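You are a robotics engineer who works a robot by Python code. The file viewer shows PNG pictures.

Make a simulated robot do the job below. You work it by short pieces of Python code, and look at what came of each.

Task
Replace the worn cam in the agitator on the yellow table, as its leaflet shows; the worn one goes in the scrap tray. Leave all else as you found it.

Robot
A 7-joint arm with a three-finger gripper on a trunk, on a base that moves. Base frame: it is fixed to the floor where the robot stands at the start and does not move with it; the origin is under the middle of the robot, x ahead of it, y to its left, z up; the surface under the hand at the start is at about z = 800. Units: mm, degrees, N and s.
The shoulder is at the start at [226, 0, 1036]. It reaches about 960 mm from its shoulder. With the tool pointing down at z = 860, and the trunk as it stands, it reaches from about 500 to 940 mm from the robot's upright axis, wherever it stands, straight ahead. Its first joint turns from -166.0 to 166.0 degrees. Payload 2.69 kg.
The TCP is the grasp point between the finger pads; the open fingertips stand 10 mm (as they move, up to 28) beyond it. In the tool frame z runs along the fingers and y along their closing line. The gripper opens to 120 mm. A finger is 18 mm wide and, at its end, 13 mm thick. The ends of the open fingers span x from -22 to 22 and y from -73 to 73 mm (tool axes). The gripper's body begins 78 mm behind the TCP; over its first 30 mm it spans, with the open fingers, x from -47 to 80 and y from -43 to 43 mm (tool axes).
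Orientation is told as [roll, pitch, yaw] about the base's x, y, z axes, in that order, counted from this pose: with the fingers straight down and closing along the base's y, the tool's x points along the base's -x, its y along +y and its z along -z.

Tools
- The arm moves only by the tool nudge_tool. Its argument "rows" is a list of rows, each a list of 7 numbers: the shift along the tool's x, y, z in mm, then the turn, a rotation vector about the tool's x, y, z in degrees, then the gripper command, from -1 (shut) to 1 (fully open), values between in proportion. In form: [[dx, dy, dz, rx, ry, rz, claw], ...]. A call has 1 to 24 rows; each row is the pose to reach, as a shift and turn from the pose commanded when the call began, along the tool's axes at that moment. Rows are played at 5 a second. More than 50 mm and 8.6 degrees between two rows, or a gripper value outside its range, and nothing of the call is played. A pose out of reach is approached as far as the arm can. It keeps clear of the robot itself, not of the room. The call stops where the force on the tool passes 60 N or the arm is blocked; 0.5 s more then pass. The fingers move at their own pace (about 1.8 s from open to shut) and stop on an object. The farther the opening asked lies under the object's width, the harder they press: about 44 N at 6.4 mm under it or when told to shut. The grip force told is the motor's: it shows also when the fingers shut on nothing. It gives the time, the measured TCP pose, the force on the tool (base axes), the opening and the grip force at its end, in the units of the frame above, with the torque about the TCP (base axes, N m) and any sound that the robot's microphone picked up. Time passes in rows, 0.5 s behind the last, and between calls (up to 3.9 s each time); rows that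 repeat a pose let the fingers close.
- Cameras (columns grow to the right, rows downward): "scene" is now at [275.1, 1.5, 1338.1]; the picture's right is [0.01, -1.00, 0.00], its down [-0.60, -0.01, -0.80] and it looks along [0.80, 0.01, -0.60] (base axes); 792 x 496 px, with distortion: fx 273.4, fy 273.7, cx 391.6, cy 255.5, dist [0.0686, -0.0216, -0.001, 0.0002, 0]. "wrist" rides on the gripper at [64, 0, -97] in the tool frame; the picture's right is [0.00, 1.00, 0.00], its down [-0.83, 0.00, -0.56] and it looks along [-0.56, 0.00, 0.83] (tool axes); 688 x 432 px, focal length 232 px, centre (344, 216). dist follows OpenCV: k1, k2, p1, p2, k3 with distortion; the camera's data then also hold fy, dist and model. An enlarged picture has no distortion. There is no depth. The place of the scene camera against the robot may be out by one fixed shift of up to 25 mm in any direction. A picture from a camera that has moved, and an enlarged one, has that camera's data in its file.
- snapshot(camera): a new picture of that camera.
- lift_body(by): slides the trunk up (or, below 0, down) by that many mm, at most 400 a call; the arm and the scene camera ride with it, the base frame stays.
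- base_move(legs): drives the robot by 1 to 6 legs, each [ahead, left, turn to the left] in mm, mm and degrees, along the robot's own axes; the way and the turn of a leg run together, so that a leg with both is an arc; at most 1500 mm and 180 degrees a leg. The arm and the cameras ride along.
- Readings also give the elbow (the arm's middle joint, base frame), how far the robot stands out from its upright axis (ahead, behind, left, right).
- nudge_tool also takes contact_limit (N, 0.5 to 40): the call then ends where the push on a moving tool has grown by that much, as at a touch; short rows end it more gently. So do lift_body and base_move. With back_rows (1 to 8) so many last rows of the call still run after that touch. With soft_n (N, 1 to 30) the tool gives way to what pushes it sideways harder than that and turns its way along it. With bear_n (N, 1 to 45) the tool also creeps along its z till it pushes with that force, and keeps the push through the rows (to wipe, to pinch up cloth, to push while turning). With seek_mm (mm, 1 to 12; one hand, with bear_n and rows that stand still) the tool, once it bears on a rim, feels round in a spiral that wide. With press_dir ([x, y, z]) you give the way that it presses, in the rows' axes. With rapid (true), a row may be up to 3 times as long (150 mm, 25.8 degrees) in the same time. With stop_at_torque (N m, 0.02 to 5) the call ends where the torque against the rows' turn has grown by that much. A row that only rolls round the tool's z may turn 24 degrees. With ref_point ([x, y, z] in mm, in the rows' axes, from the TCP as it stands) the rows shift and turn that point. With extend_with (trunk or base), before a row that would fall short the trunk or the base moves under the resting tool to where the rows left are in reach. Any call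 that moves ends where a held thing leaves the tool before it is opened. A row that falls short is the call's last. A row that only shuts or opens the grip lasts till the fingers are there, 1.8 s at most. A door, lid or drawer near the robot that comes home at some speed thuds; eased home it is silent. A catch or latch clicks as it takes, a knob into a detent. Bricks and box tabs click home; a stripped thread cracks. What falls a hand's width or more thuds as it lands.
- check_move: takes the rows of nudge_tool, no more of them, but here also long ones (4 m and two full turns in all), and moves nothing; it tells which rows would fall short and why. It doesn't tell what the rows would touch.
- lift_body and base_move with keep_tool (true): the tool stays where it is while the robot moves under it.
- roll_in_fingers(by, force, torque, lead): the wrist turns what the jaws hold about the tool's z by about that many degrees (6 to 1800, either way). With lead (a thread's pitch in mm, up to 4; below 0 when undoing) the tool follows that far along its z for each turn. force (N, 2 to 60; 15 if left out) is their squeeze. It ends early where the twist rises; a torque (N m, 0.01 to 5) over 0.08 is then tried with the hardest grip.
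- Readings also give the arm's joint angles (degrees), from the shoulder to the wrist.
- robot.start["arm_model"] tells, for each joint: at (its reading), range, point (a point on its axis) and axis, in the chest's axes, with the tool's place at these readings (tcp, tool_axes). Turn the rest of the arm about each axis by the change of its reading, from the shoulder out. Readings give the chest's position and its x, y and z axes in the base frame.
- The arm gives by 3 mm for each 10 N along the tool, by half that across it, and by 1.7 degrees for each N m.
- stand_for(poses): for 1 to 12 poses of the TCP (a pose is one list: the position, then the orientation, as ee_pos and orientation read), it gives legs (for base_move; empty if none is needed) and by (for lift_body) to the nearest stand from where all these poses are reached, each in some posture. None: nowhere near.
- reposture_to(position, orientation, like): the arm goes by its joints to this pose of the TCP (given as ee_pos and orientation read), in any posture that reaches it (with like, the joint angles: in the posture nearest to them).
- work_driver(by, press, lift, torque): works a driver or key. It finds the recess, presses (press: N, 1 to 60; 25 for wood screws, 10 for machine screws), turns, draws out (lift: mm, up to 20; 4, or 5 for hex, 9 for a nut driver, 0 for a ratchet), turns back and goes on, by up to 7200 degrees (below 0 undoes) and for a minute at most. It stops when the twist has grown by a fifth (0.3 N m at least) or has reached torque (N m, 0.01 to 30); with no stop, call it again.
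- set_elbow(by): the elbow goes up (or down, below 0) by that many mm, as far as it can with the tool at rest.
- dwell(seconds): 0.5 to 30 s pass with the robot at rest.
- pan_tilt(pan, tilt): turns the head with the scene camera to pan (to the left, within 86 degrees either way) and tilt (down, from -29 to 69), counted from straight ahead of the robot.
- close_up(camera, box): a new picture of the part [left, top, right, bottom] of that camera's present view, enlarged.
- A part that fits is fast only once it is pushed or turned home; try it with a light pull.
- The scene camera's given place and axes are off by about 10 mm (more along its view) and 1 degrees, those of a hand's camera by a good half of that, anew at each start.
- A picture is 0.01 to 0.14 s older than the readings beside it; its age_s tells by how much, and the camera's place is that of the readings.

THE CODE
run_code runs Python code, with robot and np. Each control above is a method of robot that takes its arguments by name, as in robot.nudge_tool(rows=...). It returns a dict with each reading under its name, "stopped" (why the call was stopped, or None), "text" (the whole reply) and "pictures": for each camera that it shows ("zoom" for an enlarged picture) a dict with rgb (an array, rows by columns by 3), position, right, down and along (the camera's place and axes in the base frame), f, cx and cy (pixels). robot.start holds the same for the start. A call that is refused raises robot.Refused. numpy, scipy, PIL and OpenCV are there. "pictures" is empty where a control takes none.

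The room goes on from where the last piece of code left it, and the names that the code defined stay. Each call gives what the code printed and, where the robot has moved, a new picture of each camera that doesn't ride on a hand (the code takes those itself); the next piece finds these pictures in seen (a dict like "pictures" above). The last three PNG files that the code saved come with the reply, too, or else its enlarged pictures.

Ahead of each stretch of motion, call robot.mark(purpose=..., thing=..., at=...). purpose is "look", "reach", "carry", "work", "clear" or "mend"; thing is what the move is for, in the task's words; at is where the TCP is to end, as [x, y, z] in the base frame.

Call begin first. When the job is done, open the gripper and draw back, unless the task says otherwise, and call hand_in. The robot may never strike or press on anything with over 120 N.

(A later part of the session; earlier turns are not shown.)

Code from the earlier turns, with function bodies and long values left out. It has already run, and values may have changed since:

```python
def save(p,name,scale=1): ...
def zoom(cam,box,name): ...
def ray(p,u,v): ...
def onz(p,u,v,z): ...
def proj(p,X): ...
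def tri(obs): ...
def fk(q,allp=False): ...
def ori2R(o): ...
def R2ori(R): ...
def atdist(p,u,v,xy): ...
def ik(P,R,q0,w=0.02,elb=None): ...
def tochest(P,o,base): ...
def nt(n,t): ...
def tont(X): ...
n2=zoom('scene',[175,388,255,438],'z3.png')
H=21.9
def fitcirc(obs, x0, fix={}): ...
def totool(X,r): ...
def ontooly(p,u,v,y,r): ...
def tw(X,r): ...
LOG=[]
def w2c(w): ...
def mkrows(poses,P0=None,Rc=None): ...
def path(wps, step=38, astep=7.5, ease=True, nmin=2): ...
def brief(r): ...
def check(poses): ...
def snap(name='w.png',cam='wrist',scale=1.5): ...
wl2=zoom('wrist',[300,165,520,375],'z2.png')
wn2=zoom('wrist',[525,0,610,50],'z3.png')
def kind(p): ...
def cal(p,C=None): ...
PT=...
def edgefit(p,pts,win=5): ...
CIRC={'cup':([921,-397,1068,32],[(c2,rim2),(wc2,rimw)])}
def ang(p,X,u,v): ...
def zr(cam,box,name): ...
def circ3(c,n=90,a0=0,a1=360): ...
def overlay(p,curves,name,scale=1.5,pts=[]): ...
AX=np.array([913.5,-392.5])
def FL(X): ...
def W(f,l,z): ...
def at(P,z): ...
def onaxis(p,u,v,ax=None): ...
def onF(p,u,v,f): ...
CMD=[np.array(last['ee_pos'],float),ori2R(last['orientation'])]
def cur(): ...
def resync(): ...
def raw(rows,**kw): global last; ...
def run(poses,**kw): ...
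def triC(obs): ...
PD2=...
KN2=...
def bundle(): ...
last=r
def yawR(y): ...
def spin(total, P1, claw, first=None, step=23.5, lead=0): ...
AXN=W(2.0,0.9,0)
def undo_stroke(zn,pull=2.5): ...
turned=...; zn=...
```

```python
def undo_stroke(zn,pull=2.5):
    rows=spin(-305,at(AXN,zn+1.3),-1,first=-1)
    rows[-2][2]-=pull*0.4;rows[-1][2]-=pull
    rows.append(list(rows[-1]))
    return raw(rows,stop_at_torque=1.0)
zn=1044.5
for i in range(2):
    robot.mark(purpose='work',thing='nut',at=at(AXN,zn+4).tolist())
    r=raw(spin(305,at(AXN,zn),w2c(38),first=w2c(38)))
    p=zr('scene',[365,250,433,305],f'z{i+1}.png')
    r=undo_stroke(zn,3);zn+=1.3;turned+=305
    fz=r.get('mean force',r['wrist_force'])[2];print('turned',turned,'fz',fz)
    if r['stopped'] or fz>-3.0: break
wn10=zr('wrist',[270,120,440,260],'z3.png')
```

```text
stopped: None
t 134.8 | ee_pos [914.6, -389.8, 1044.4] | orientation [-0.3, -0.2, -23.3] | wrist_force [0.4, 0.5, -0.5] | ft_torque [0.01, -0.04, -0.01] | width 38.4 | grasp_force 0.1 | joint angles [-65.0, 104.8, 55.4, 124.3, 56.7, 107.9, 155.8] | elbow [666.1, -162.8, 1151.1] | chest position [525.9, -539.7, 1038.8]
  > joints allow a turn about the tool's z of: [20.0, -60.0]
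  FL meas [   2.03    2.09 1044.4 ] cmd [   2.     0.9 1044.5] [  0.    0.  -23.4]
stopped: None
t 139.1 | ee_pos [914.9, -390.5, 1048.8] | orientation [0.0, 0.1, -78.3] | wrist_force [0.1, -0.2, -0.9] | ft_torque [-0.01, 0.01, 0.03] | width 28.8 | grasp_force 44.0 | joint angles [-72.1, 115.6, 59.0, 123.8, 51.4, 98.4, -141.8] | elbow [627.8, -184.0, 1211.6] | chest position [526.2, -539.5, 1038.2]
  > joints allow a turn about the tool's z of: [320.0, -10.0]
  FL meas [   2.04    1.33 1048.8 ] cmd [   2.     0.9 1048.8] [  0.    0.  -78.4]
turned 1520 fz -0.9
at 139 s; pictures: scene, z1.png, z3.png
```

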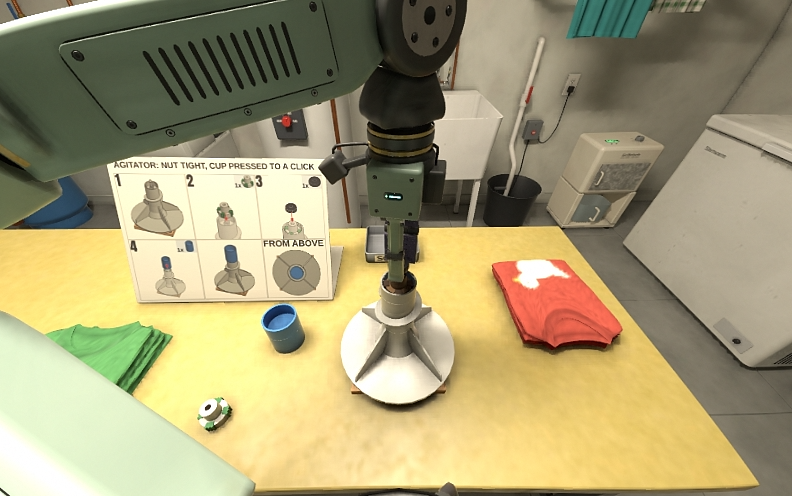

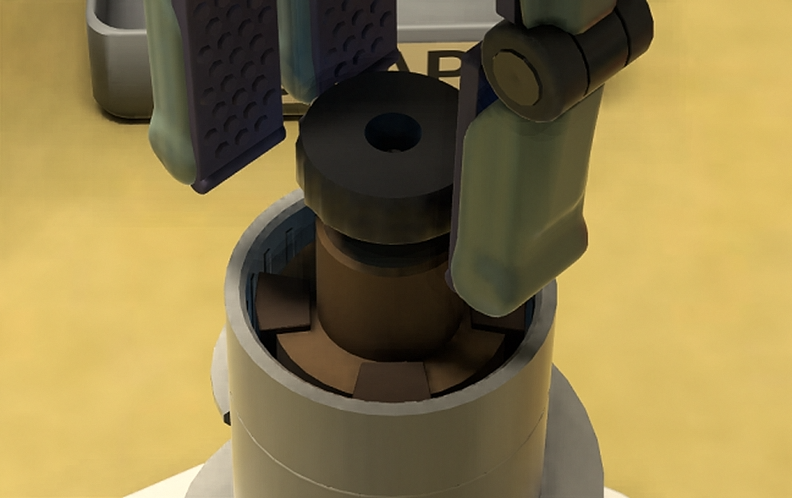

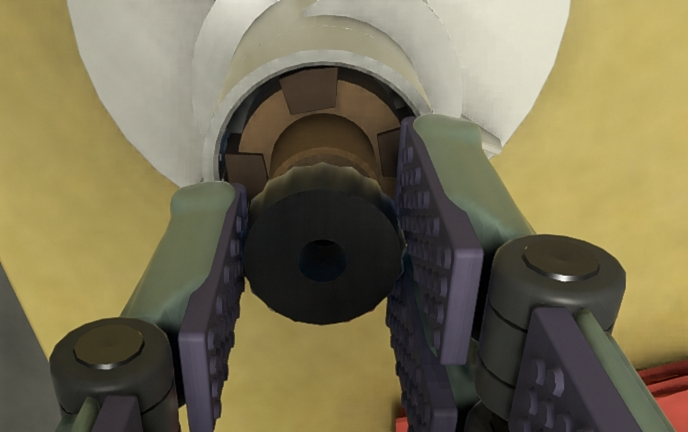

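```python
Gnut=last;Y=H+180
NUTS=W(-62,168,0)
robot.mark(purpose='carry',thing='nut',at=at(NUTS,829).tolist())
r=raw([[0,0,-5,0,0,0,-1],[0,0,-12,0,0,0,-1]],contact_limit=8)
if not r['stopped']:
    pp=path([(W(-8,35,1072),[0,0,268],-1),(W(-40,125,1030),[0,0,240],-1),(W(-60,165,930),[0,0,213],-1),(at(NUTS,838),[0,0,Y],-1)])
    r=run(pp)
    r=raw([[0,0,z,0,0,0,-1] for z in (4,6.5,8.5,10,11.5,13,14.5)],contact_limit=3)
    wn11=zr('wrist',[270,120,440,260],'z1.png');sn11=zr('scene',[365,255,433,310],'z2.png');st11=zr('scene',[245,355,355,435],'z3.png')
```

```text
stopped: None
t 140.0 | ee_pos [914.6, -391.4, 1061.2] | orientation [-0.1, 0.1, -78.3] | wrist_force [0.2, -0.1, -0.4] | ft_torque [-0.01, 0.0, 0.02] | width 28.8 | grasp_force 43.7 | joint angles [-72.0, 116.4, 57.9, 122.4, 50.2, 99.5, -141.3] | elbow [624.9, -187.8, 1215.5] | chest position [526.1, -539.6, 1038.2]
  > joints allow a turn about the tool's z of: [320.0, 0.0]
  FL meas [   1.43    0.61 1061.2 ] cmd [   2.     0.9 1060.8] [  0.    0.  -78.4]
stopped: None
t 143.1 | ee_pos [792.6, -258.7, 838.2] | orientation [0.1, -0.3, -157.7] | wrist_force [1.2, -0.7, 0.2] | ft_torque [-0.03, 0.0, 0.03] | width 28.8 | grasp_force 43.9 | joint angles [-103.6, 93.2, 83.7, 141.7, 82.8, 91.5, -38.7] | elbow [439.4, -189.1, 1056.8] | chest position [526.6, -539.1, 1034.8]
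  > joints allow a turn about the tool's z of: [210.0, -130.0]
  FL meas [-62.27 169.24 838.2 ] cmd [-62. 168. 838.] [   0.     0.  -158.1]
stopped: stopped in row 5: the force on the tool changed by as much as was asked; the commanded pose now lies on the row's line, as far along as the tool got
t 144.6 | ee_pos [793.6, -260.7, 828.4] | orientation [0.0, -0.2, -157.7] | wrist_force [0.5, 0.2, 0.4] | ft_torque [0.0, -0.03, -0.02] | width 28.8 | grasp_force 43.6 | joint angles [-103.6, 92.7, 85.1, 142.1, 84.4, 90.9, -39.0] | elbow [437.5, -187.3, 1057.7] | chest position [526.6, -539.2, 1034.8]
  > joints allow a turn about the tool's z of: [210.0, -130.0]
  > stopped in row 5: the force on the tool changed by as much as was asked; the commanded pose now lies on the row's line, as far along as the tool got
  FL meas [-62.09 167.01 828.4 ] cmd [-62.09 167.01 828.4 ] [   0.    -0.2 -157.7]
at 145 s; pictures: scene, z1.png, z2.png, z3.png
```

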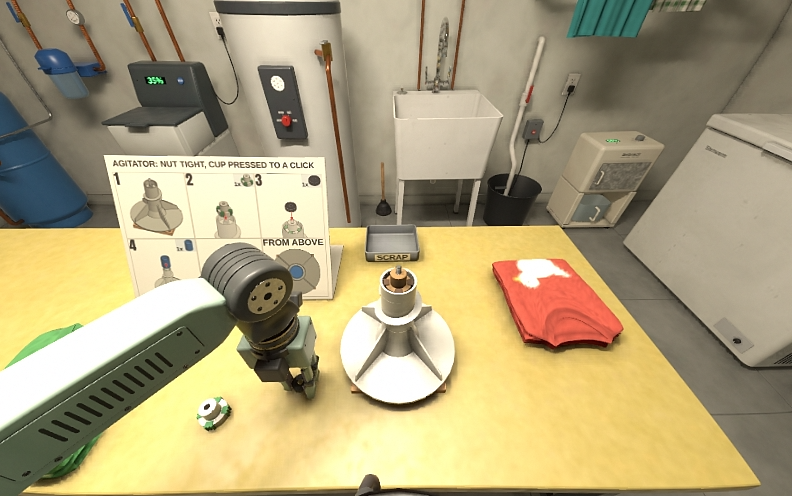

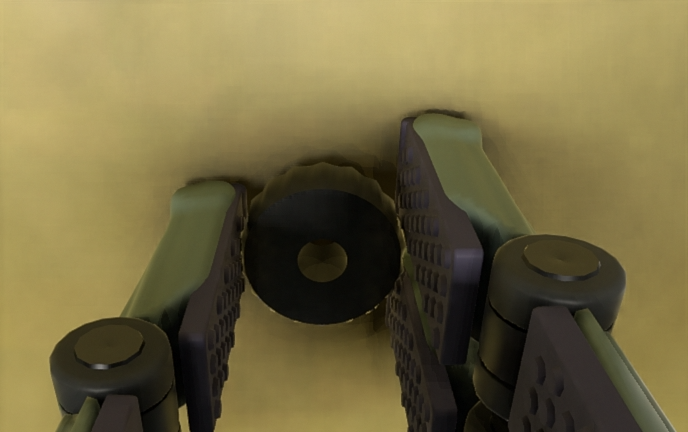

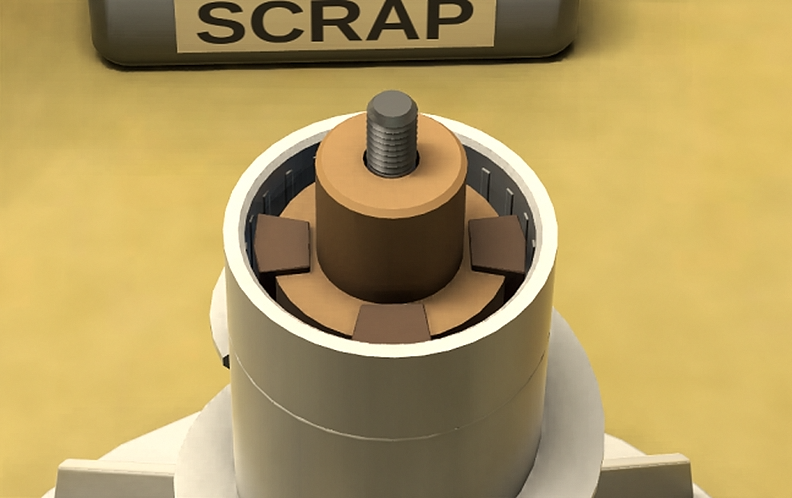

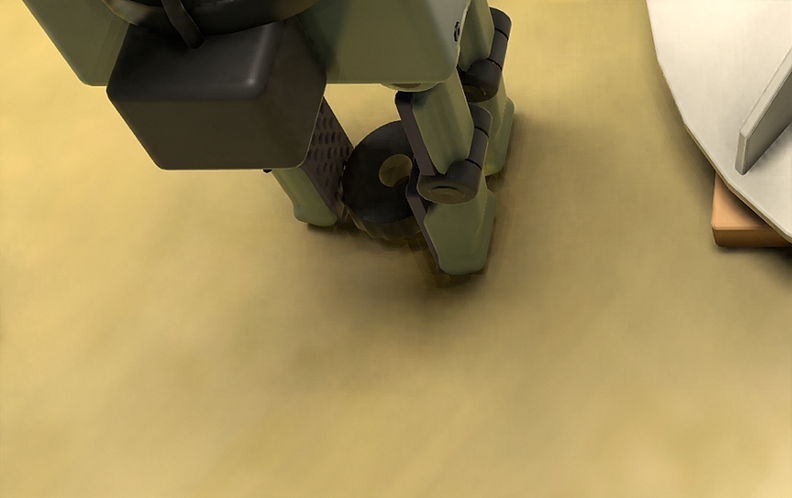

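```python
Pnut=last
ax=AXN[:2]
print('stud top',FL(onaxis(sn11,392,104,ax)),'hub top',FL(onaxis(sn11,391,160,ax)))
for z in (991,993):
    c,e=fitcirc([(cal(sn11),[(224,235),(557,235),(390,357),(270,320),(510,320)])],[*AX,z,26],{'z':z});print('barrel',FL(c[:3]),c[3],e)
P0,Rc=cur();f0,l0,_=FL(P0)
robot.mark(purpose='clear',thing='nut',at=at(P0,880).tolist())
r=raw([[0,0,-1.0,0,0,0,w2c(44)]])
CMD[0]=at(CMD[0],CMD[0][2]-1.5)
robot.mark(purpose='reach',thing='worn cam',at=at(AXN,1026).tolist())
pp=path([(at(P0,880),[0,0,Y],w2c(44)),(W(f0*.85,l0*.85,990),[0,0,Y],w2c(44)),(W(-24,70,1060),[0,0,Y],w2c(42)),(W(0,8,1066),[0,0,Y],w2c(40)),(at(AXN,1048),[0,0,Y],w2c(40)),(at(AXN,1027),[0,0,Y],w2c(40))],step=36)
r=run(pp)
wn12=zr('wrist',[270,120,440,260],'z1.png');sn12=zr('scene',[360,250,438,310],'z2.png')
```

```text
stud top [   1.99    0.67 1022.19] hub top [   1.99    0.69 1009.7 ]
barrel [  4.39   0.62 991.  ] 27.68008551748649 0.12486726452175856
barrel [  2.51   0.7  993.  ] 27.49721291854337 0.12404231035612608
stopped: None
t 145.8 | ee_pos [792.7, -260.3, 832.5] | orientation [0.0, -0.1, -157.7] | wrist_force [0.8, -0.4, 0.3] | ft_torque [0.02, 0.0, -0.01] | width 44.3 | grasp_force 0.0 | joint angles [-103.6, 93.0, 84.6, 142.0, 83.8, 91.0, -39.0] | elbow [439.8, -190.8, 1057.9] | chest position [526.6, -539.2, 1034.8]
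  > joints allow a turn about the tool's z of: [210.0, -130.0]
  FL meas [-62.77 167.72 832.5 ] cmd [-62.08 167.01 829.4 ] [   0.    -0.2 -157.7]
stopped: None
t 148.9 | ee_pos [914.1, -389.2, 1032.6] | orientation [0.1, 0.2, -158.3] | wrist_force [0.4, -0.1, -0.7] | ft_torque [0.0, -0.02, -0.01] | width 40.0 | grasp_force 0.5 | joint angles [-73.1, 115.3, 60.3, 125.8, 52.3, 96.2, -61.5] | elbow [620.1, -185.3, 1204.9] | chest position [526.6, -539.2, 1034.8]
  > joints allow a turn about the tool's z of: [240.0, -10.0]
  FL meas [   1.79    2.84 1032.6 ] cmd [   2.     0.9 1027. ] [   0.     0.  -158.1]
at 149 s; pictures: scene, z1.png, z2.png
```

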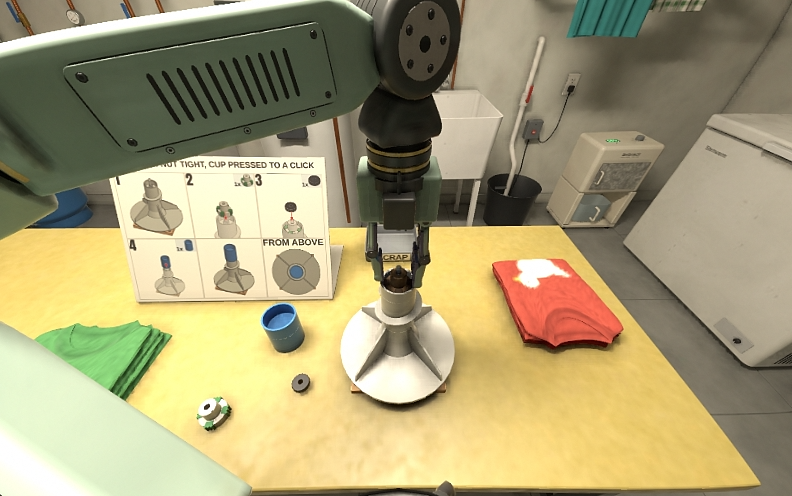

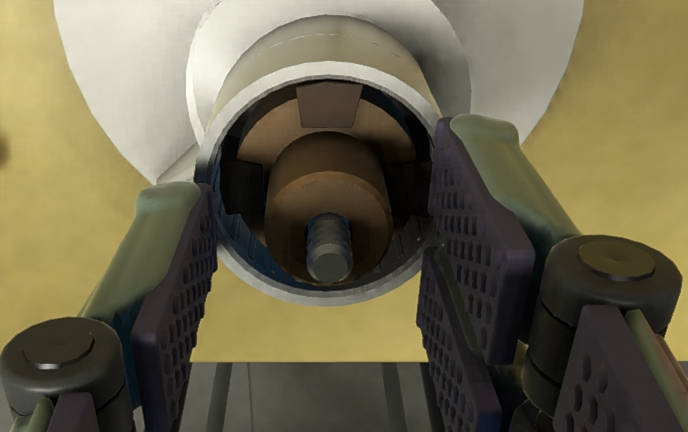

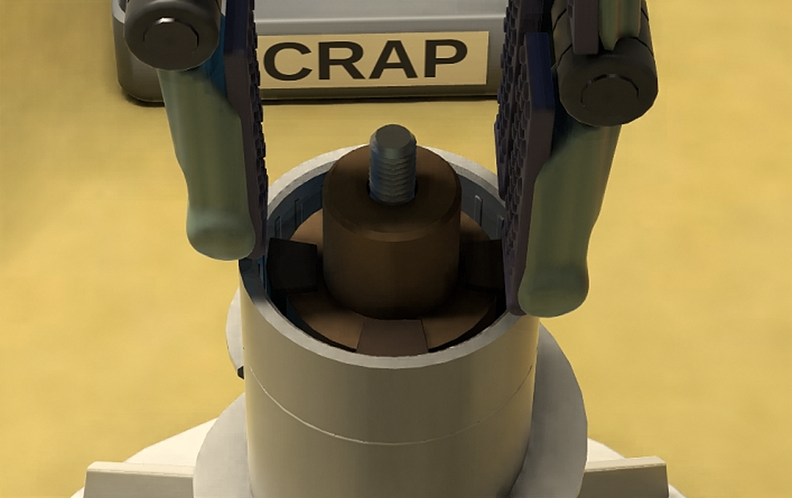

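```python
PT['stud']=[(wn12,329,266),(sn12,393,139),(sn11,392,104)]
CIRC['barrel'][1].append((wn12,[(196,180),(326,61),(238,96),(412,96),(330,306),(246,277),(410,280)]))
PD2+= [(13,1,1,wn12,441,119),(0,1,-1,wn12,208,185),(0,-1,-1,wn12,217,268),(-13,-1,1,wn12,416,322),(-13,-1,1,sn12,507,312),(0,-1,-1,sn12,262,256)]
KN2+=[(1,wn12,618,258),(-1,wn12,52,346)]
B=bundle();print('stud in tool',totool(B['stud'],last),'barrel',totool(B['barrel'][:3],last))
X,e=triC([(wn12,329,266),(sn12,393,139)]);print(FL(X),totool(X,last),e)
```

```text
w [-2.25 -3.19 -3.21 -0.09 -0.27  0.06] [0.47 0.88 1.2  0.27 0.19 0.11]
s [-6.11 29.26 15.9   0.39  0.3   0.62] [1.67 2.16 2.08 0.29 0.24 0.17]
hand [ 22.99  16.06 -50.63   9.13  27.88   1.43  13.35  53.87  16.68]
A [125.25 144.47 803.36] 0.5
B [ 272.2   142.61 1069.92] 0.2
C [310.96 142.54 810.1 ] 0.5
D [1289.94   50.58  627.56] 0.2
E [-105.97  294.68  835.01] 0.6
G [224.77 219.53 988.79] 0.1
H [155.19 220.18 863.61] 0.2
nut [   0.75    1.98 1026.66] 0.7
stud [   3.54    1.77 1021.44] 0.6
cup [   1.76    0.78 1060.32] 30.707279059141754 [0.79 0.42 1.5  0.31] 0.8
barrel [  3.07   1.25 992.79] 27.591342877331755 [0.3  0.26 1.18 0.26] 1.5
[0.5 1.2 1.8 2.4 1.9 2.2 1.5 0.7 3.9 1.5 1.  0.4 1.  3.1 3.4 0.8] [1.5 1.  0.6 0.6 2.  1.5 0.5 0.4 0.5 0.4 1.8 1.6 1.5 1.6 1.9 2.2 1.1 0.7
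 1.  1.4 1.3 2.8 2.7 0.8 1.  0.3 1.5 0.7 0.4]
stud in tool [ 1.72  1.05 11.17] barrel [ 1.15  1.52 39.81]
[   3.44    1.37 1021.29] [ 1.62  1.45 11.31] [0.6 0.6]
at 149 s; pictures: none, as the robot has not moved
```

```python
resync()
robot.mark(purpose='reach',thing='worn cam',at=tw([1.4,1.2,8.3],last).tolist())
r=raw([[1.4,1.2,6,0,0,0,w2c(36)],[1.4,1.2,8.3,0,0,0,w2c(32)],[1.4,1.2,8.3,0,0,0,-1]])
Gworn=last
wn13=zr('wrist',[270,120,440,260],'z1.png');sn13=zr('scene',[360,250,438,310],'z2.png')
robot.mark(purpose='work',thing='worn cam',at=at(CMD[0],CMD[0][2]+58).tolist())
r=raw([[0,0,-z,0,0,0,-1] for z in (3,8,18,30,42,52,58)],contact_limit=20)
sn14=zr('scene',[350,230,450,310],'z3.png');wn14=zr('wrist',[270,120,440,260],None)
```

```text
stopped: None
t 150.5 | ee_pos [914.2, -390.5, 1024.3] | orientation [0.0, 0.2, -158.3] | wrist_force [-1.1, 1.6, 0.3] | ft_torque [0.04, 0.03, -0.07] | width 23.0 | grasp_force 43.8 | joint angles [-71.6, 113.0, 60.8, 126.6, 54.2, 97.2, -63.3] | elbow [631.0, -176.6, 1190.6] | chest position [526.5, -539.1, 1034.8]
  > joints allow a turn about the tool's z of: [240.0, -20.0]
  FL meas [   1.4     1.59 1024.3 ] cmd [   3.21    1.62 1024.31] [   0.1    0.2 -158.3]
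stopped: None
t 153.4 | ee_pos [915.6, -391.2, 1082.4] | orientation [0.1, 0.2, -158.3] | wrist_force [-1.1, 0.6, -0.7] | ft_torque [-0.01, -0.01, -0.01] | width 23.0 | grasp_force 44.1 | joint angles [-70.9, 116.7, 55.4, 119.5, 49.0, 102.5, -61.7] | elbow [636.2, -190.5, 1215.6] | chest position [526.6, -539.1, 1034.8]
  > joints allow a turn about the tool's z of: [240.0, -10.0]
  FL meas [   2.43    0.42 1082.4 ] cmd [   3.01    1.72 1082.31] [   0.1    0.2 -158.3]
at 153 s; pictures: scene, z1.png, z2.png, z3.png
```

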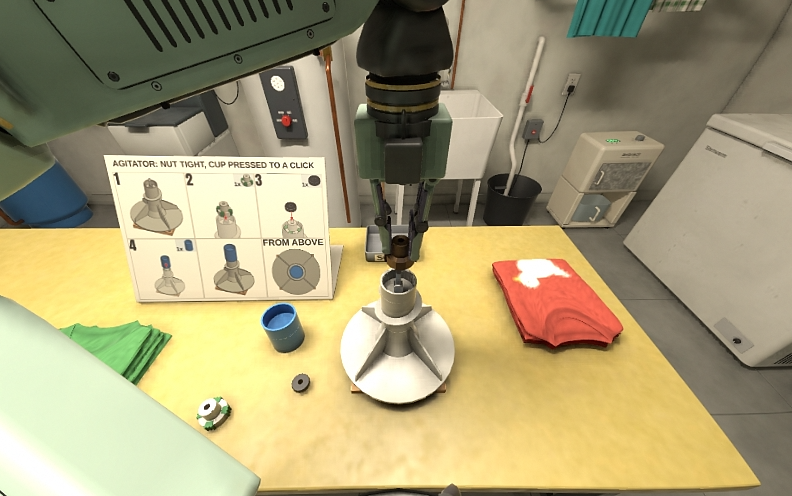

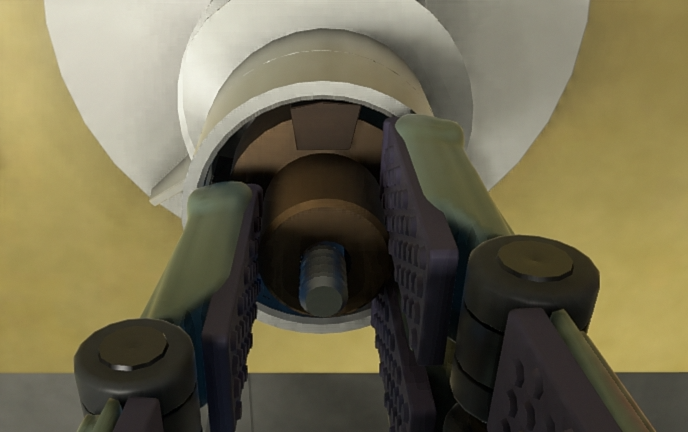

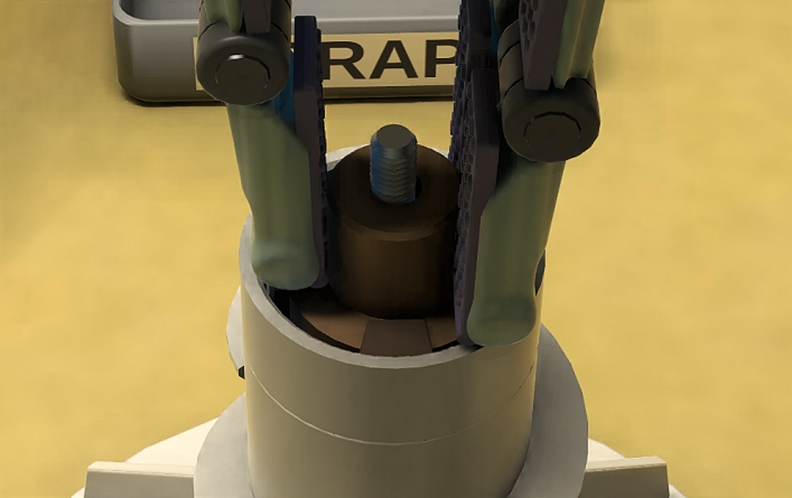

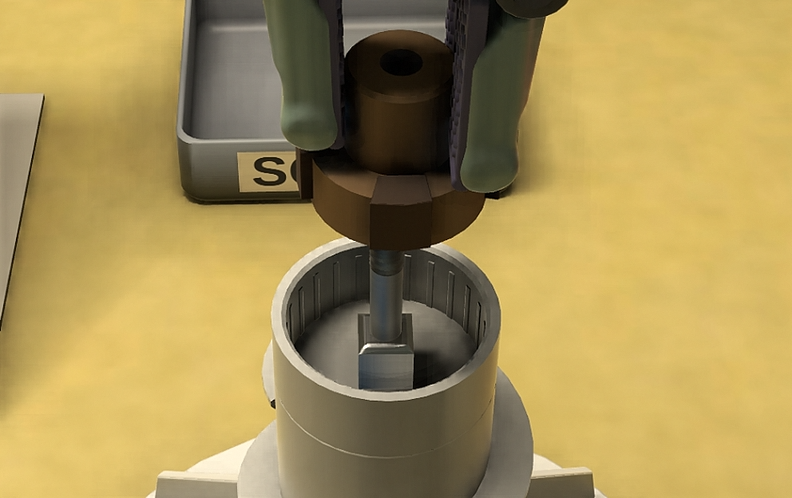

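```python
print('cam bottom',onF(sn14,400,251,2-22.5),'top',FL(onaxis(sn14,402,63,AXN[:2])))
q=cal(sn14)
for u,v in [(360,390),(413,389)]:print(onF(sn14,u,v,2.5-6.5))
for u,v in [(359,352),(413,353),(360,315),(412,315)]:print(FL(onz(q,u,v,986)))
S5=robot.snapshot(camera='scene')['pictures']['scene'];S5['r']=last
for n,(u,v) in dict(fl=(181,140),).items():print(n,FL(onz(q,u,v,832)))
for u,v in [(157,147),(291,147),(163,227),(285,227)]:print('tray rim (wrist)',FL(onz(cal(wl2),u,v,831)))
b=(407.6,-587.8,H)
TR=W(295,5,0)
def segd(P,a,b_):
    t=np.clip((P-a)@(b_-a)/((b_-a)@(b_-a)),0,1);return np.linalg.norm(P-a-t*(b_-a))
for z in (950,853):
  for elb in (1000,1040,1100,1150,1200):
    p_,r_,Rb,c_=tochest(at(TR,z),[0,0,Y],b);qq,e=ik(p_,r_,np.array([-30,90,82,62,94,96,-32.]),w=0.002,elb=elb-1035);pts=fk(qq,True)[2]@Rb.T+c_
    el,wr,sh=pts[3],pts[5],pts[1]
    print(z,qq.round(),round(e,1),FL(el).round(),'stud',round(min(segd(W(2,1,zz),x,y) for zz in (1022,990) for x,y in ((sh,el),(el,wr)))),'leaf',round(min(segd(W(125+147*t,143,803+267*t),el,wr) for t in np.linspace(0,1,20))))
pp=path([(W(70,3,1085),[0,0,Y],-1),(W(190,4,1040),[0,0,Y],-1),(W(280,5,950),[0,0,Y],-1),(at(TR,866),[0,0,Y],-1)]);check(pp)
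```

```text
cam bottom [ -20.5    -0.84 1037.87] top [   1.87   -1.54 1071.21]
[ -4.     7.22 973.63]
[ -4.    -5.79 973.74]
[ -2.63   7.46 986.  ]
[ -3.18  -5.55 986.  ]
[  9.53   6.96 986.  ]
[  9.3   -5.86 986.  ]
fl [253.25  75.45 832.  ]
tray rim (wrist) [250.63 -61.46 831.  ]
tray rim (wrist) [250.68  78.27 831.  ]
tray rim (wrist) [371.8  -61.59 831.  ]
tray rim (wrist) [371.87  82.84 831.  ]
950 [-32.  88.  63.  71. 102. 115. -36.] 0.1 [   9.  172. 1039.] stud 150 leaf 128
950 [-32.  88.  63.  71. 101. 115. -36.] 0.0 [   9.  172. 1040.] stud 151 leaf 128
950 [-36.  99.  79.  71.  85. 103. -37.] 0.0 [  -6.  187. 1100.] stud 176 leaf 140
950 [-36. 109.  92.  71.  71.  94. -35.] 0.0 [ -18.  183. 1150.] stud 194 leaf 152
950 [-34. 119. 108.  71.  57.  85. -30.] 0.0 [ -31.  162. 1200.] stud 208 leaf 165
853 [-35.  83.  72.  76. 102. 105. -38.] 0.0 [  -3.  190. 1000.] stud 158 leaf 98
853 [-37.  90.  82.  76.  92.  98. -38.] 0.0 [  -6.  199. 1040.] stud 166 leaf 100
853 [-37. 101.  96.  76.  78.  87. -37.] 0.0 [ -12.  197. 1100.] stud 175 leaf 107
853 [-35. 110. 109.  76.  65.  78. -34.] 0.0 [ -16.  179. 1150.] stud 183 leaf 114
853 [-29. 121. 126.  76.  48.  68. -28.] 0.0 [ -21.  142. 1200.] stud 189 leaf 124
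12 every row is in reach
at 153 s; pictures: scene
```

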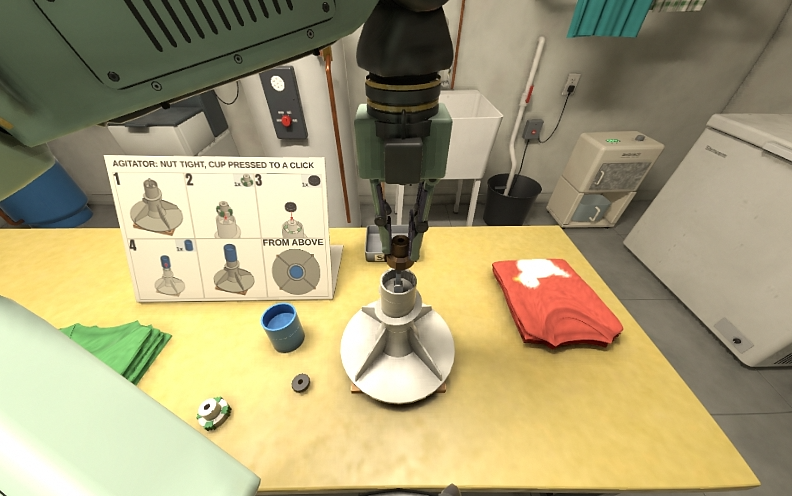

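```python
TR=W(305,-4,0)
robot.mark(purpose='carry',thing='worn cam',at=at(TR,851).tolist())
pp=path([(W(70,0,1085),[0,0,Y],-1),(W(195,-3,1040),[0,0,Y],-1),(W(290,-4,950),[0,0,Y],-1),(at(TR,863),[0,0,Y],-1)])
r=run(pp)
if not r['stopped']:
    r=raw([[0,0,z,0,0,0,-1] for z in (4,8,10.5,13,15,17,19,21)],contact_limit=3)
wt=snap('w.png');st=zr('scene',[330,170,460,290],'z1.png')
```

```text
stopped: None
t 156.6 | ee_pos [1197.7, -285.2, 861.7] | orientation [0.1, -0.1, -158.3] | wrist_force [0.2, 0.4, -0.2] | ft_torque [0.01, -0.01, 0.04] | width 23.0 | grasp_force 44.1 | joint angles [-35.3, 100.2, 94.3, 72.9, 78.8, 88.9, -36.9] | elbow [840.2, -225.4, 1096.4] | chest position [526.5, -539.2, 1034.8]
  > joints allow a turn about the tool's z of: [210.0, -140.0]
  FL meas [303.71  -6.45 861.7 ] cmd [305.  -4. 863.] [   0.     0.  -158.1]
stopped: stopped in row 5: the force on the tool changed by as much as was asked; the commanded pose now lies on the row's line, as far along as the tool got
t 158.2 | ee_pos [1197.6, -284.2, 852.7] | orientation [0.1, -0.1, -158.3] | wrist_force [-0.2, 0.3, 0.1] | ft_torque [-0.02, -0.03, -0.05] | width 23.0 | grasp_force 43.9 | joint angles [-35.2, 99.6, 94.9, 72.8, 79.3, 88.2, -36.9] | elbow [844.3, -221.9, 1093.8] | chest position [526.5, -539.2, 1034.8]
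  > joints allow a turn about the tool's z of: [210.0, -150.0]
  > stopped in row 5: the force on the tool changed by as much as was asked; the commanded pose now lies on the row's line, as far along as the tool got
  FL meas [303.99  -5.48 852.7 ] cmd [303.99  -5.48 852.7 ] [   0.1   -0.1 -158.3]
at 158 s; pictures: scene, w.png, z1.png
```

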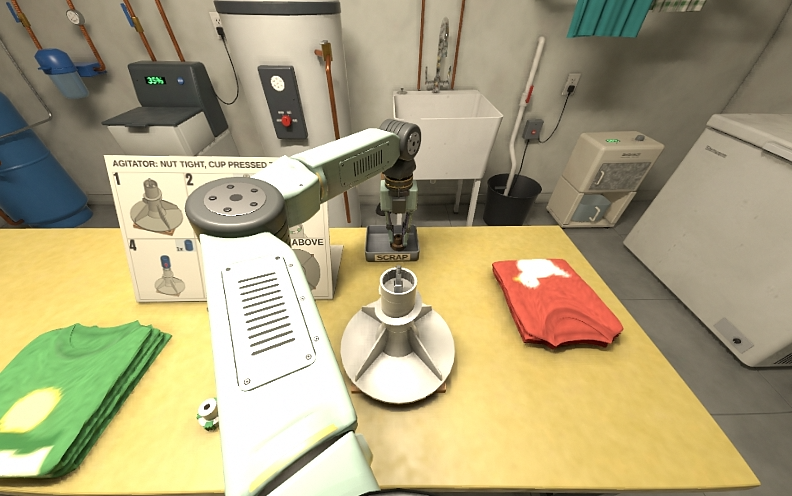

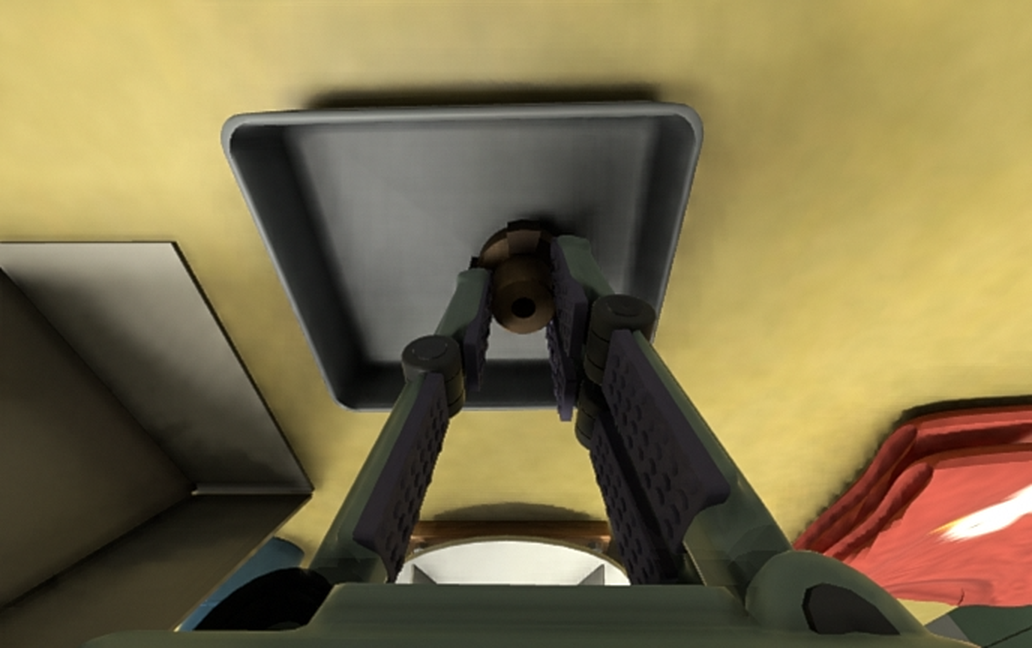

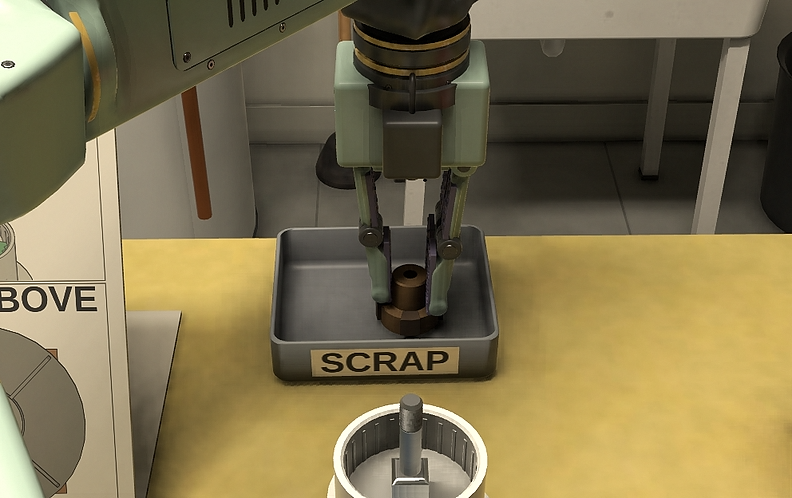

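```python
CN=B['E'];print(FL(CN))
zd=CN[2]-19.5
for p,prs in ((n2,[((466,189),(449,256)),((380,321),(312,334))]),(wn2,[((271,158),(252,234)),((349,274),(287,285)),((340,83),(411,68))])):
    ms=[]
    for a,b_ in prs:
        A_=FL(onz(cal(p),*a,zd));B_=FL(onz(cal(p),*b_,zd));d=B_-A_;m=(A_+B_)/2;ms.append(m)
        print('edge',np.degrees(np.arctan2(d[1],d[0]))%90,np.linalg.norm(d),m,np.degrees(np.arctan2(*(m-FL(CN))[1::-1]))%90)
    for i in range(len(ms)):
        for j in range(i):
            d=ms[i]-ms[j];print('pair',np.degrees(np.arctan2(d[1],d[0]))%45,np.linalg.norm(d))
# worn cam dogs and the square
for a,b_ in [((311,223),(310,268)),((469,222),(470,266)),((361,303),(424,304))]:
    A_=FL(onz(cal(sn11),*a,990));B_=FL(onz(cal(sn11),*b_,990));d=B_-A_;print('worn',np.degrees(np.arctan2(d[1],d[0]))%90,(A_+B_)/2)
sq=zr('scene',[375,262,423,300],'z1.png')
```

```text
[-105.97  294.68  835.01]
edge 9.20651063957962 10.209762697710069 [-103.55  282.37  815.51] 11.142085470175573
edge 9.805336025567385 9.979784201792233 [-118.77  293.21  815.51] 6.555290545336277
pair 9.55202951413932 18.686452647731535
edge 10.674147254544128 10.010796407634976 [-103.75  280.26  815.51] 8.7441050898978
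edge 8.603945609486587 9.887346595459023 [-92.77 295.49 815.51] 3.538766655372707
edge 9.89351518498286 10.69638992110523 [-118.97  291.01  815.51] 15.75644994079579
pair 9.229501699465239 18.780140788725504
pair 9.752359329436558 18.633691944949373
pair 9.713164745259974 26.576210266535163
worn 88.57720447993665 [  2.82  14.03 990.  ]
worn 87.73848711311183 [  2.68 -12.43 990.  ]
worn 87.76648521323168 [-10.24   0.82 990.  ]
at 158 s; pictures: z1.png
```

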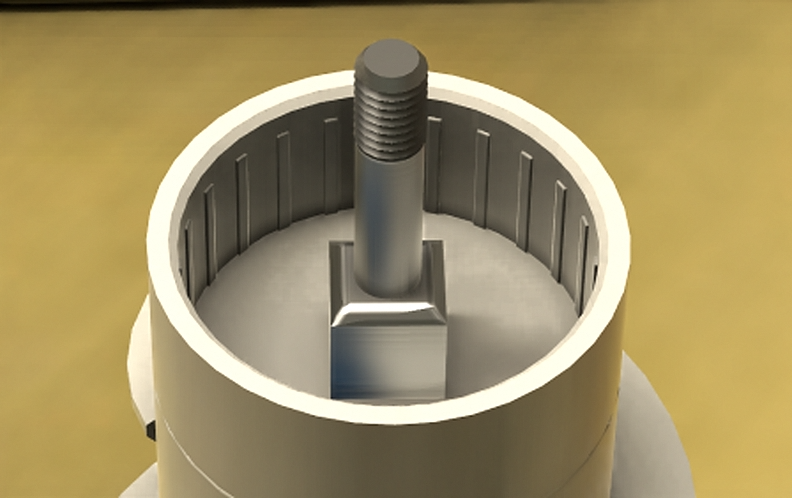

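```python
P0,Rc=cur();YC=Y+9.6
robot.mark(purpose='clear',thing='worn cam',at=at(P0,900).tolist())
r=raw([[0,0,0,0,0,0,w2c(42)]]);resync()
P0,Rc=cur()
cn=W(-106,293.5,0)
pp=path([(at(P0,895),[0,0,Y],w2c(42)),(W(280,-3,965),[0,0,Y],w2c(42)),(W(190,15,1030),[0,0,Y+1],w2c(42)),(W(70,105,1030),[0,0,Y+4],w2c(42)),(W(-60,235,975),[0,0,Y+8],w2c(42)),(W(-104,291,910),[0,0,YC],w2c(42)),(at(cn,874),[0,0,YC],w2c(42))],step=38)
pp.append(pp[-1])
robot.mark(purpose='reach',thing='new cam',at=at(cn,850).tolist())
r=run(pp)
wn15=zr('wrist',[270,100,440,240],'z1.png');sn15=zr('scene',[165,360,275,440],'z2.png')
```

```text
stopped: None
t 158.9 | ee_pos [1197.5, -284.2, 852.6] | orientation [0.1, -0.1, -158.3] | wrist_force [0.1, 0.7, -0.7] | ft_torque [0.02, 0.01, -0.03] | width 42.5 | grasp_force 0.0 | joint angles [-35.2, 99.6, 94.9, 72.8, 79.3, 88.2, -36.9] | elbow [837.1, -223.1, 1091.8] | chest position [526.6, -539.2, 1034.8]
  > mean force: [-0.07, 0.25, 0.1]
  > joints allow a turn about the tool's z of: [210.0, -150.0]
  FL meas [303.9   -5.44 852.6 ] cmd [303.99  -5.48 852.7 ] [   0.1   -0.1 -158.3]
stopped: None
t 163.5 | ee_pos [705.1, -159.6, 871.2] | orientation [0.0, 0.2, -148.4] | wrist_force [-0.3, 0.3, -0.3] | ft_torque [0.01, -0.03, 0.02] | width 42.5 | grasp_force 0.0 | joint angles [-119.8, 91.6, 78.5, 131.8, 81.2, 97.4, -22.5] | elbow [357.0, -250.6, 1056.2] | chest position [526.0, -539.9, 1039.8]
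  > joints allow a turn about the tool's z of: [190.0, -10.0]
  FL meas [-106.49  293.82  871.2 ] cmd [-106.   293.5  874. ] [   0.     0.  -148.5]
at 164 s; pictures: scene, z1.png, z2.png
```

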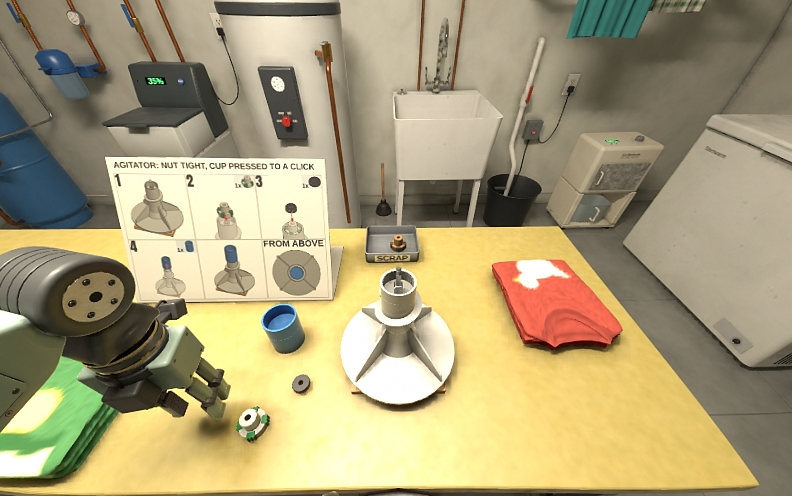

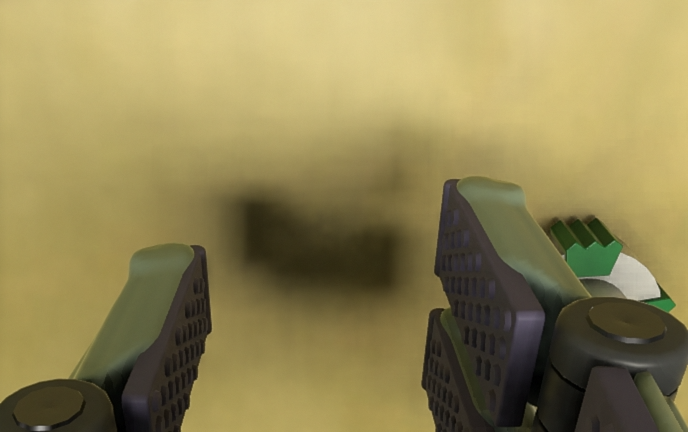

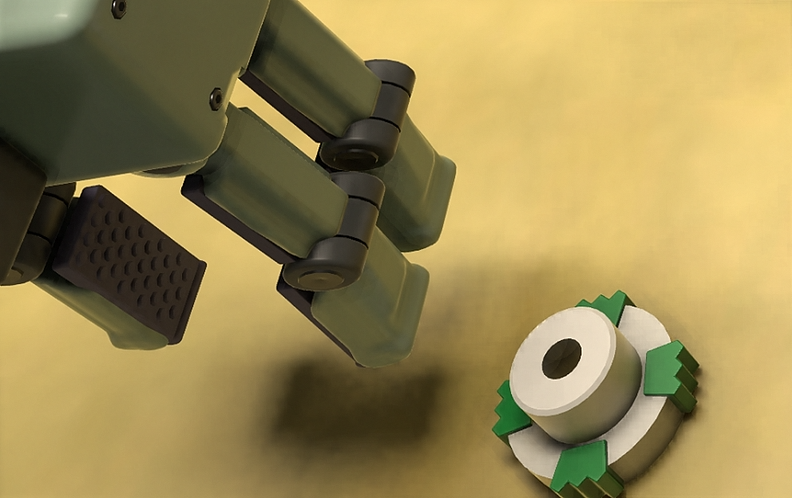

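```python
X=onz(cal(sn15),561,358,835.3);print('hole',FL(X), 'old by same method',FL(onz(cal(n2),315,189,835.3)))
ms=[]
for a,b_ in [((647,354),(644,395)),((606,441),(563,450))]:
    A_=FL(onz(cal(sn15),*a,815.8));B_=FL(onz(cal(sn15),*b_,815.8));d=B_-A_;m=(A_+B_)/2;ms.append(m)
    print('edge',np.degrees(np.arctan2(d[1],d[0]))%90,np.linalg.norm(d),m)
d=ms[1]-ms[0];print('pair',(np.degrees(np.arctan2(d[1],d[0]))-45)%90)
sn16=zr('scene',[222,398,286,446],'z1.png');w16=snap('w.png')
S6=seen['scene'];save(S6,'s.png',1.6)
print(LOG[-1]['text'])
```

```text
hole [-121.25  230.1   835.3 ] old by same method [-105.58  295.63  835.3 ]
edge 14.057825445503482 9.701510787398933 [-118.71  216.54  815.8 ]
edge 10.349023457807334 10.012011404433705 [-134.39  226.23  815.8 ]
pair 13.27110352881192
t: 163.5
ee_pos: [705.1, -159.6, 871.2]
orientation: [0.0, 0.2, -148.4]
wrist_force: [-0.3, 0.3, -0.3]
ft_torque: [0.01, -0.03, 0.02]
width: 42.5
grasp_force: 0.0
joint angles: [-119.8, 91.6, 78.5, 131.8, 81.2, 97.4, -22.5]
elbow: [357.0, -250.6, 1056.2]
joints allow a turn about the tool's z of: [190.0, -10.0]
trunk travel left (down, up): [-613.0, 0.0]
robot x, y, heading: [407.6, -587.9, 21.9]
stands out: [520.0, 306.0, 391.0, 306.0]
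chest position: [526.0, -539.9, 1039.8]
chest axes: [[0.9282, 0.3721, 0.0], [-0.3721, 0.9282, 0.0], [0.0, 0.0, 1.0]]
head pan, tilt: [-0.1, 42.1]
at 164 s; pictures: z1.png, w.png, s.png
```

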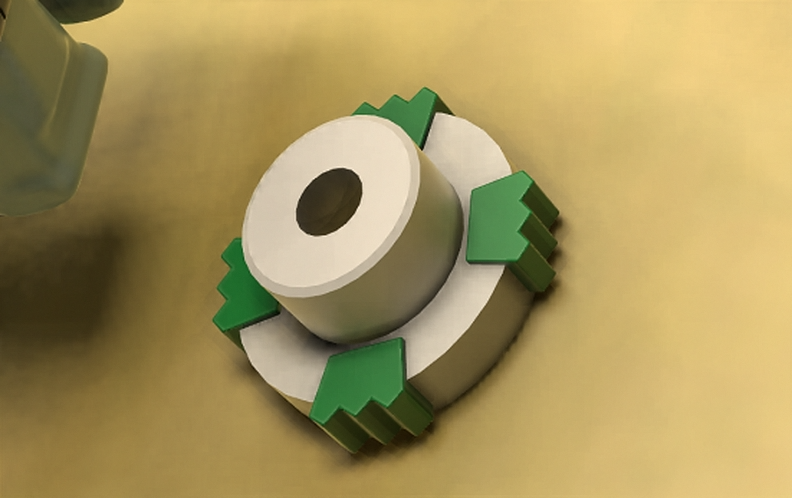

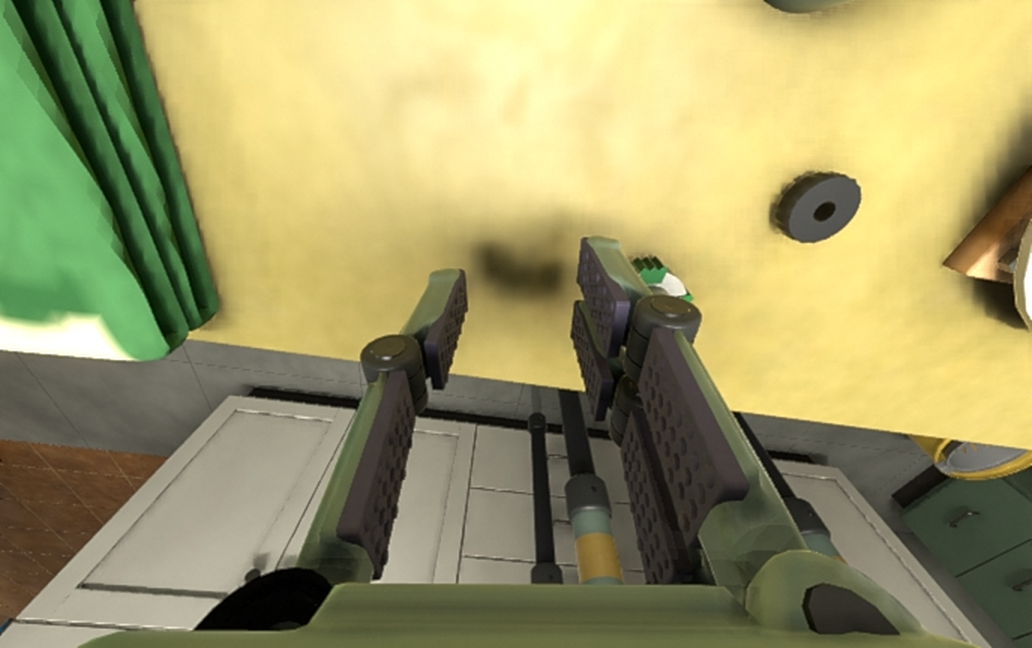

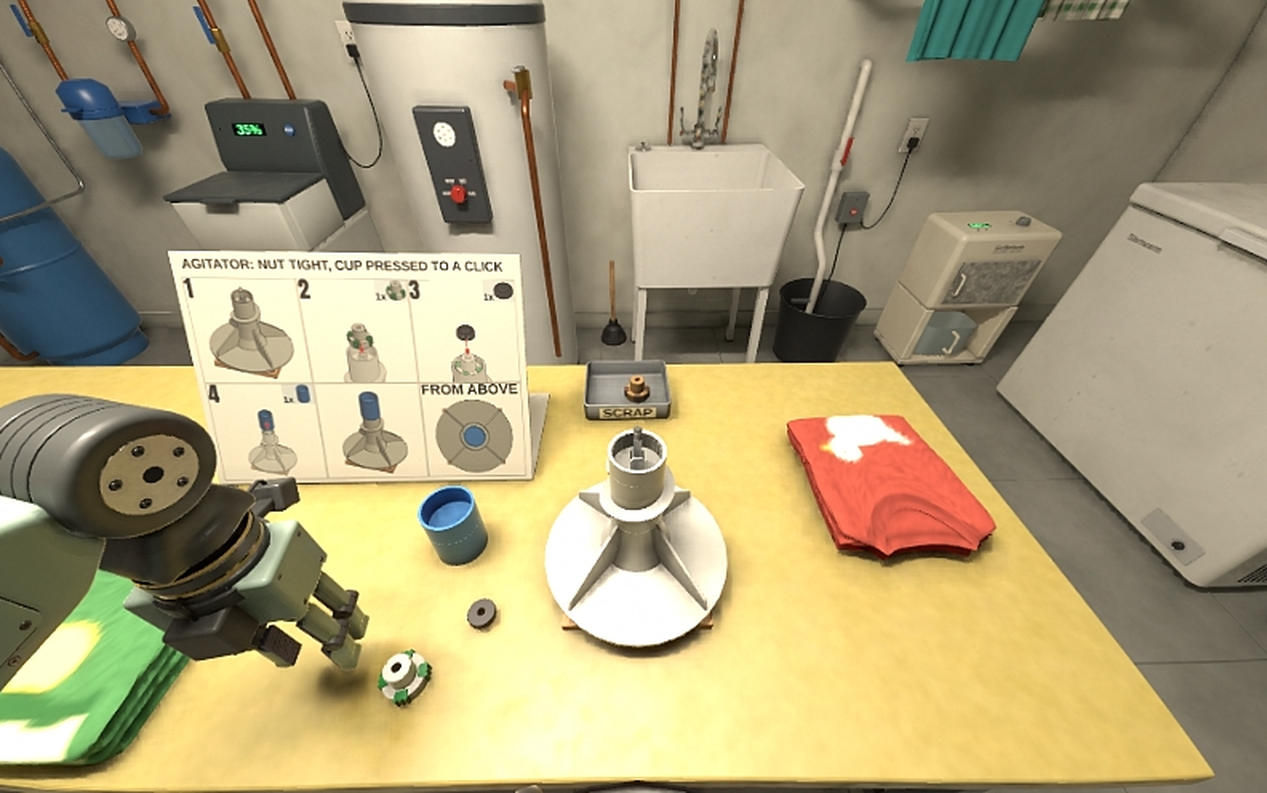

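```python
ms=[]
for a,b_ in [((472,190),(467,262)),((403,338),(331,356))]:
    A_=FL(onz(cal(sn16),*a,815.8));B_=FL(onz(cal(sn16),*b_,815.8));d=B_-A_;m=(A_+B_)/2;ms.append(m)
    print('edge',np.degrees(np.arctan2(d[1],d[0]))%90,np.linalg.norm(d),m)
d=ms[1]-ms[0];print('pair',(np.degrees(np.arctan2(d[1],d[0]))-45)%90)
resync();YC=Y+13;cn=W(-121.6,229.3,0)
pp=path([(W(-110,278,883),[0,0,Y+10.5],w2c(44)),(W(-119,240,883),[0,0,YC],w2c(44)),(at(cn,870),[0,0,YC],w2c(44))],step=20)
check(pp)
robot.mark(purpose='mend',thing='new cam',at=at(cn,870).tolist())
r=run(pp)
wn17=zr('wrist',[270,100,440,240],'z1.png');sn17=zr('scene',[205,375,295,445],'z2.png')
```

```text
edge 14.278738079555353 10.205402074020851 [-118.37  216.64  815.8 ]
edge 12.648116545002551 9.96347375596667 [-134.36  226.3   815.8 ]
pair 13.865909930110092
5 every row is in reach
stopped: None
t 165.1 | ee_pos [714.8, -227.5, 874.1] | orientation [0.0, -0.2, -144.9] | wrist_force [0.3, 0.4, -0.7] | ft_torque [-0.01, 0.02, -0.01] | width 43.8 | grasp_force 0.1 | joint angles [-119.6, 91.6, 75.6, 141.9, 77.6, 97.7, -36.5] | elbow [356.8, -255.4, 1054.3] | chest position [526.1, -539.3, 1034.4]
  > joints allow a turn about the tool's z of: [210.0, -10.0]
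  FL meas [-122.82  227.21  874.1 ] cmd [-121.6  229.3  870. ] [   0.     0.  -145.1]
at 165 s; pictures: scene, z1.png, z2.png
```

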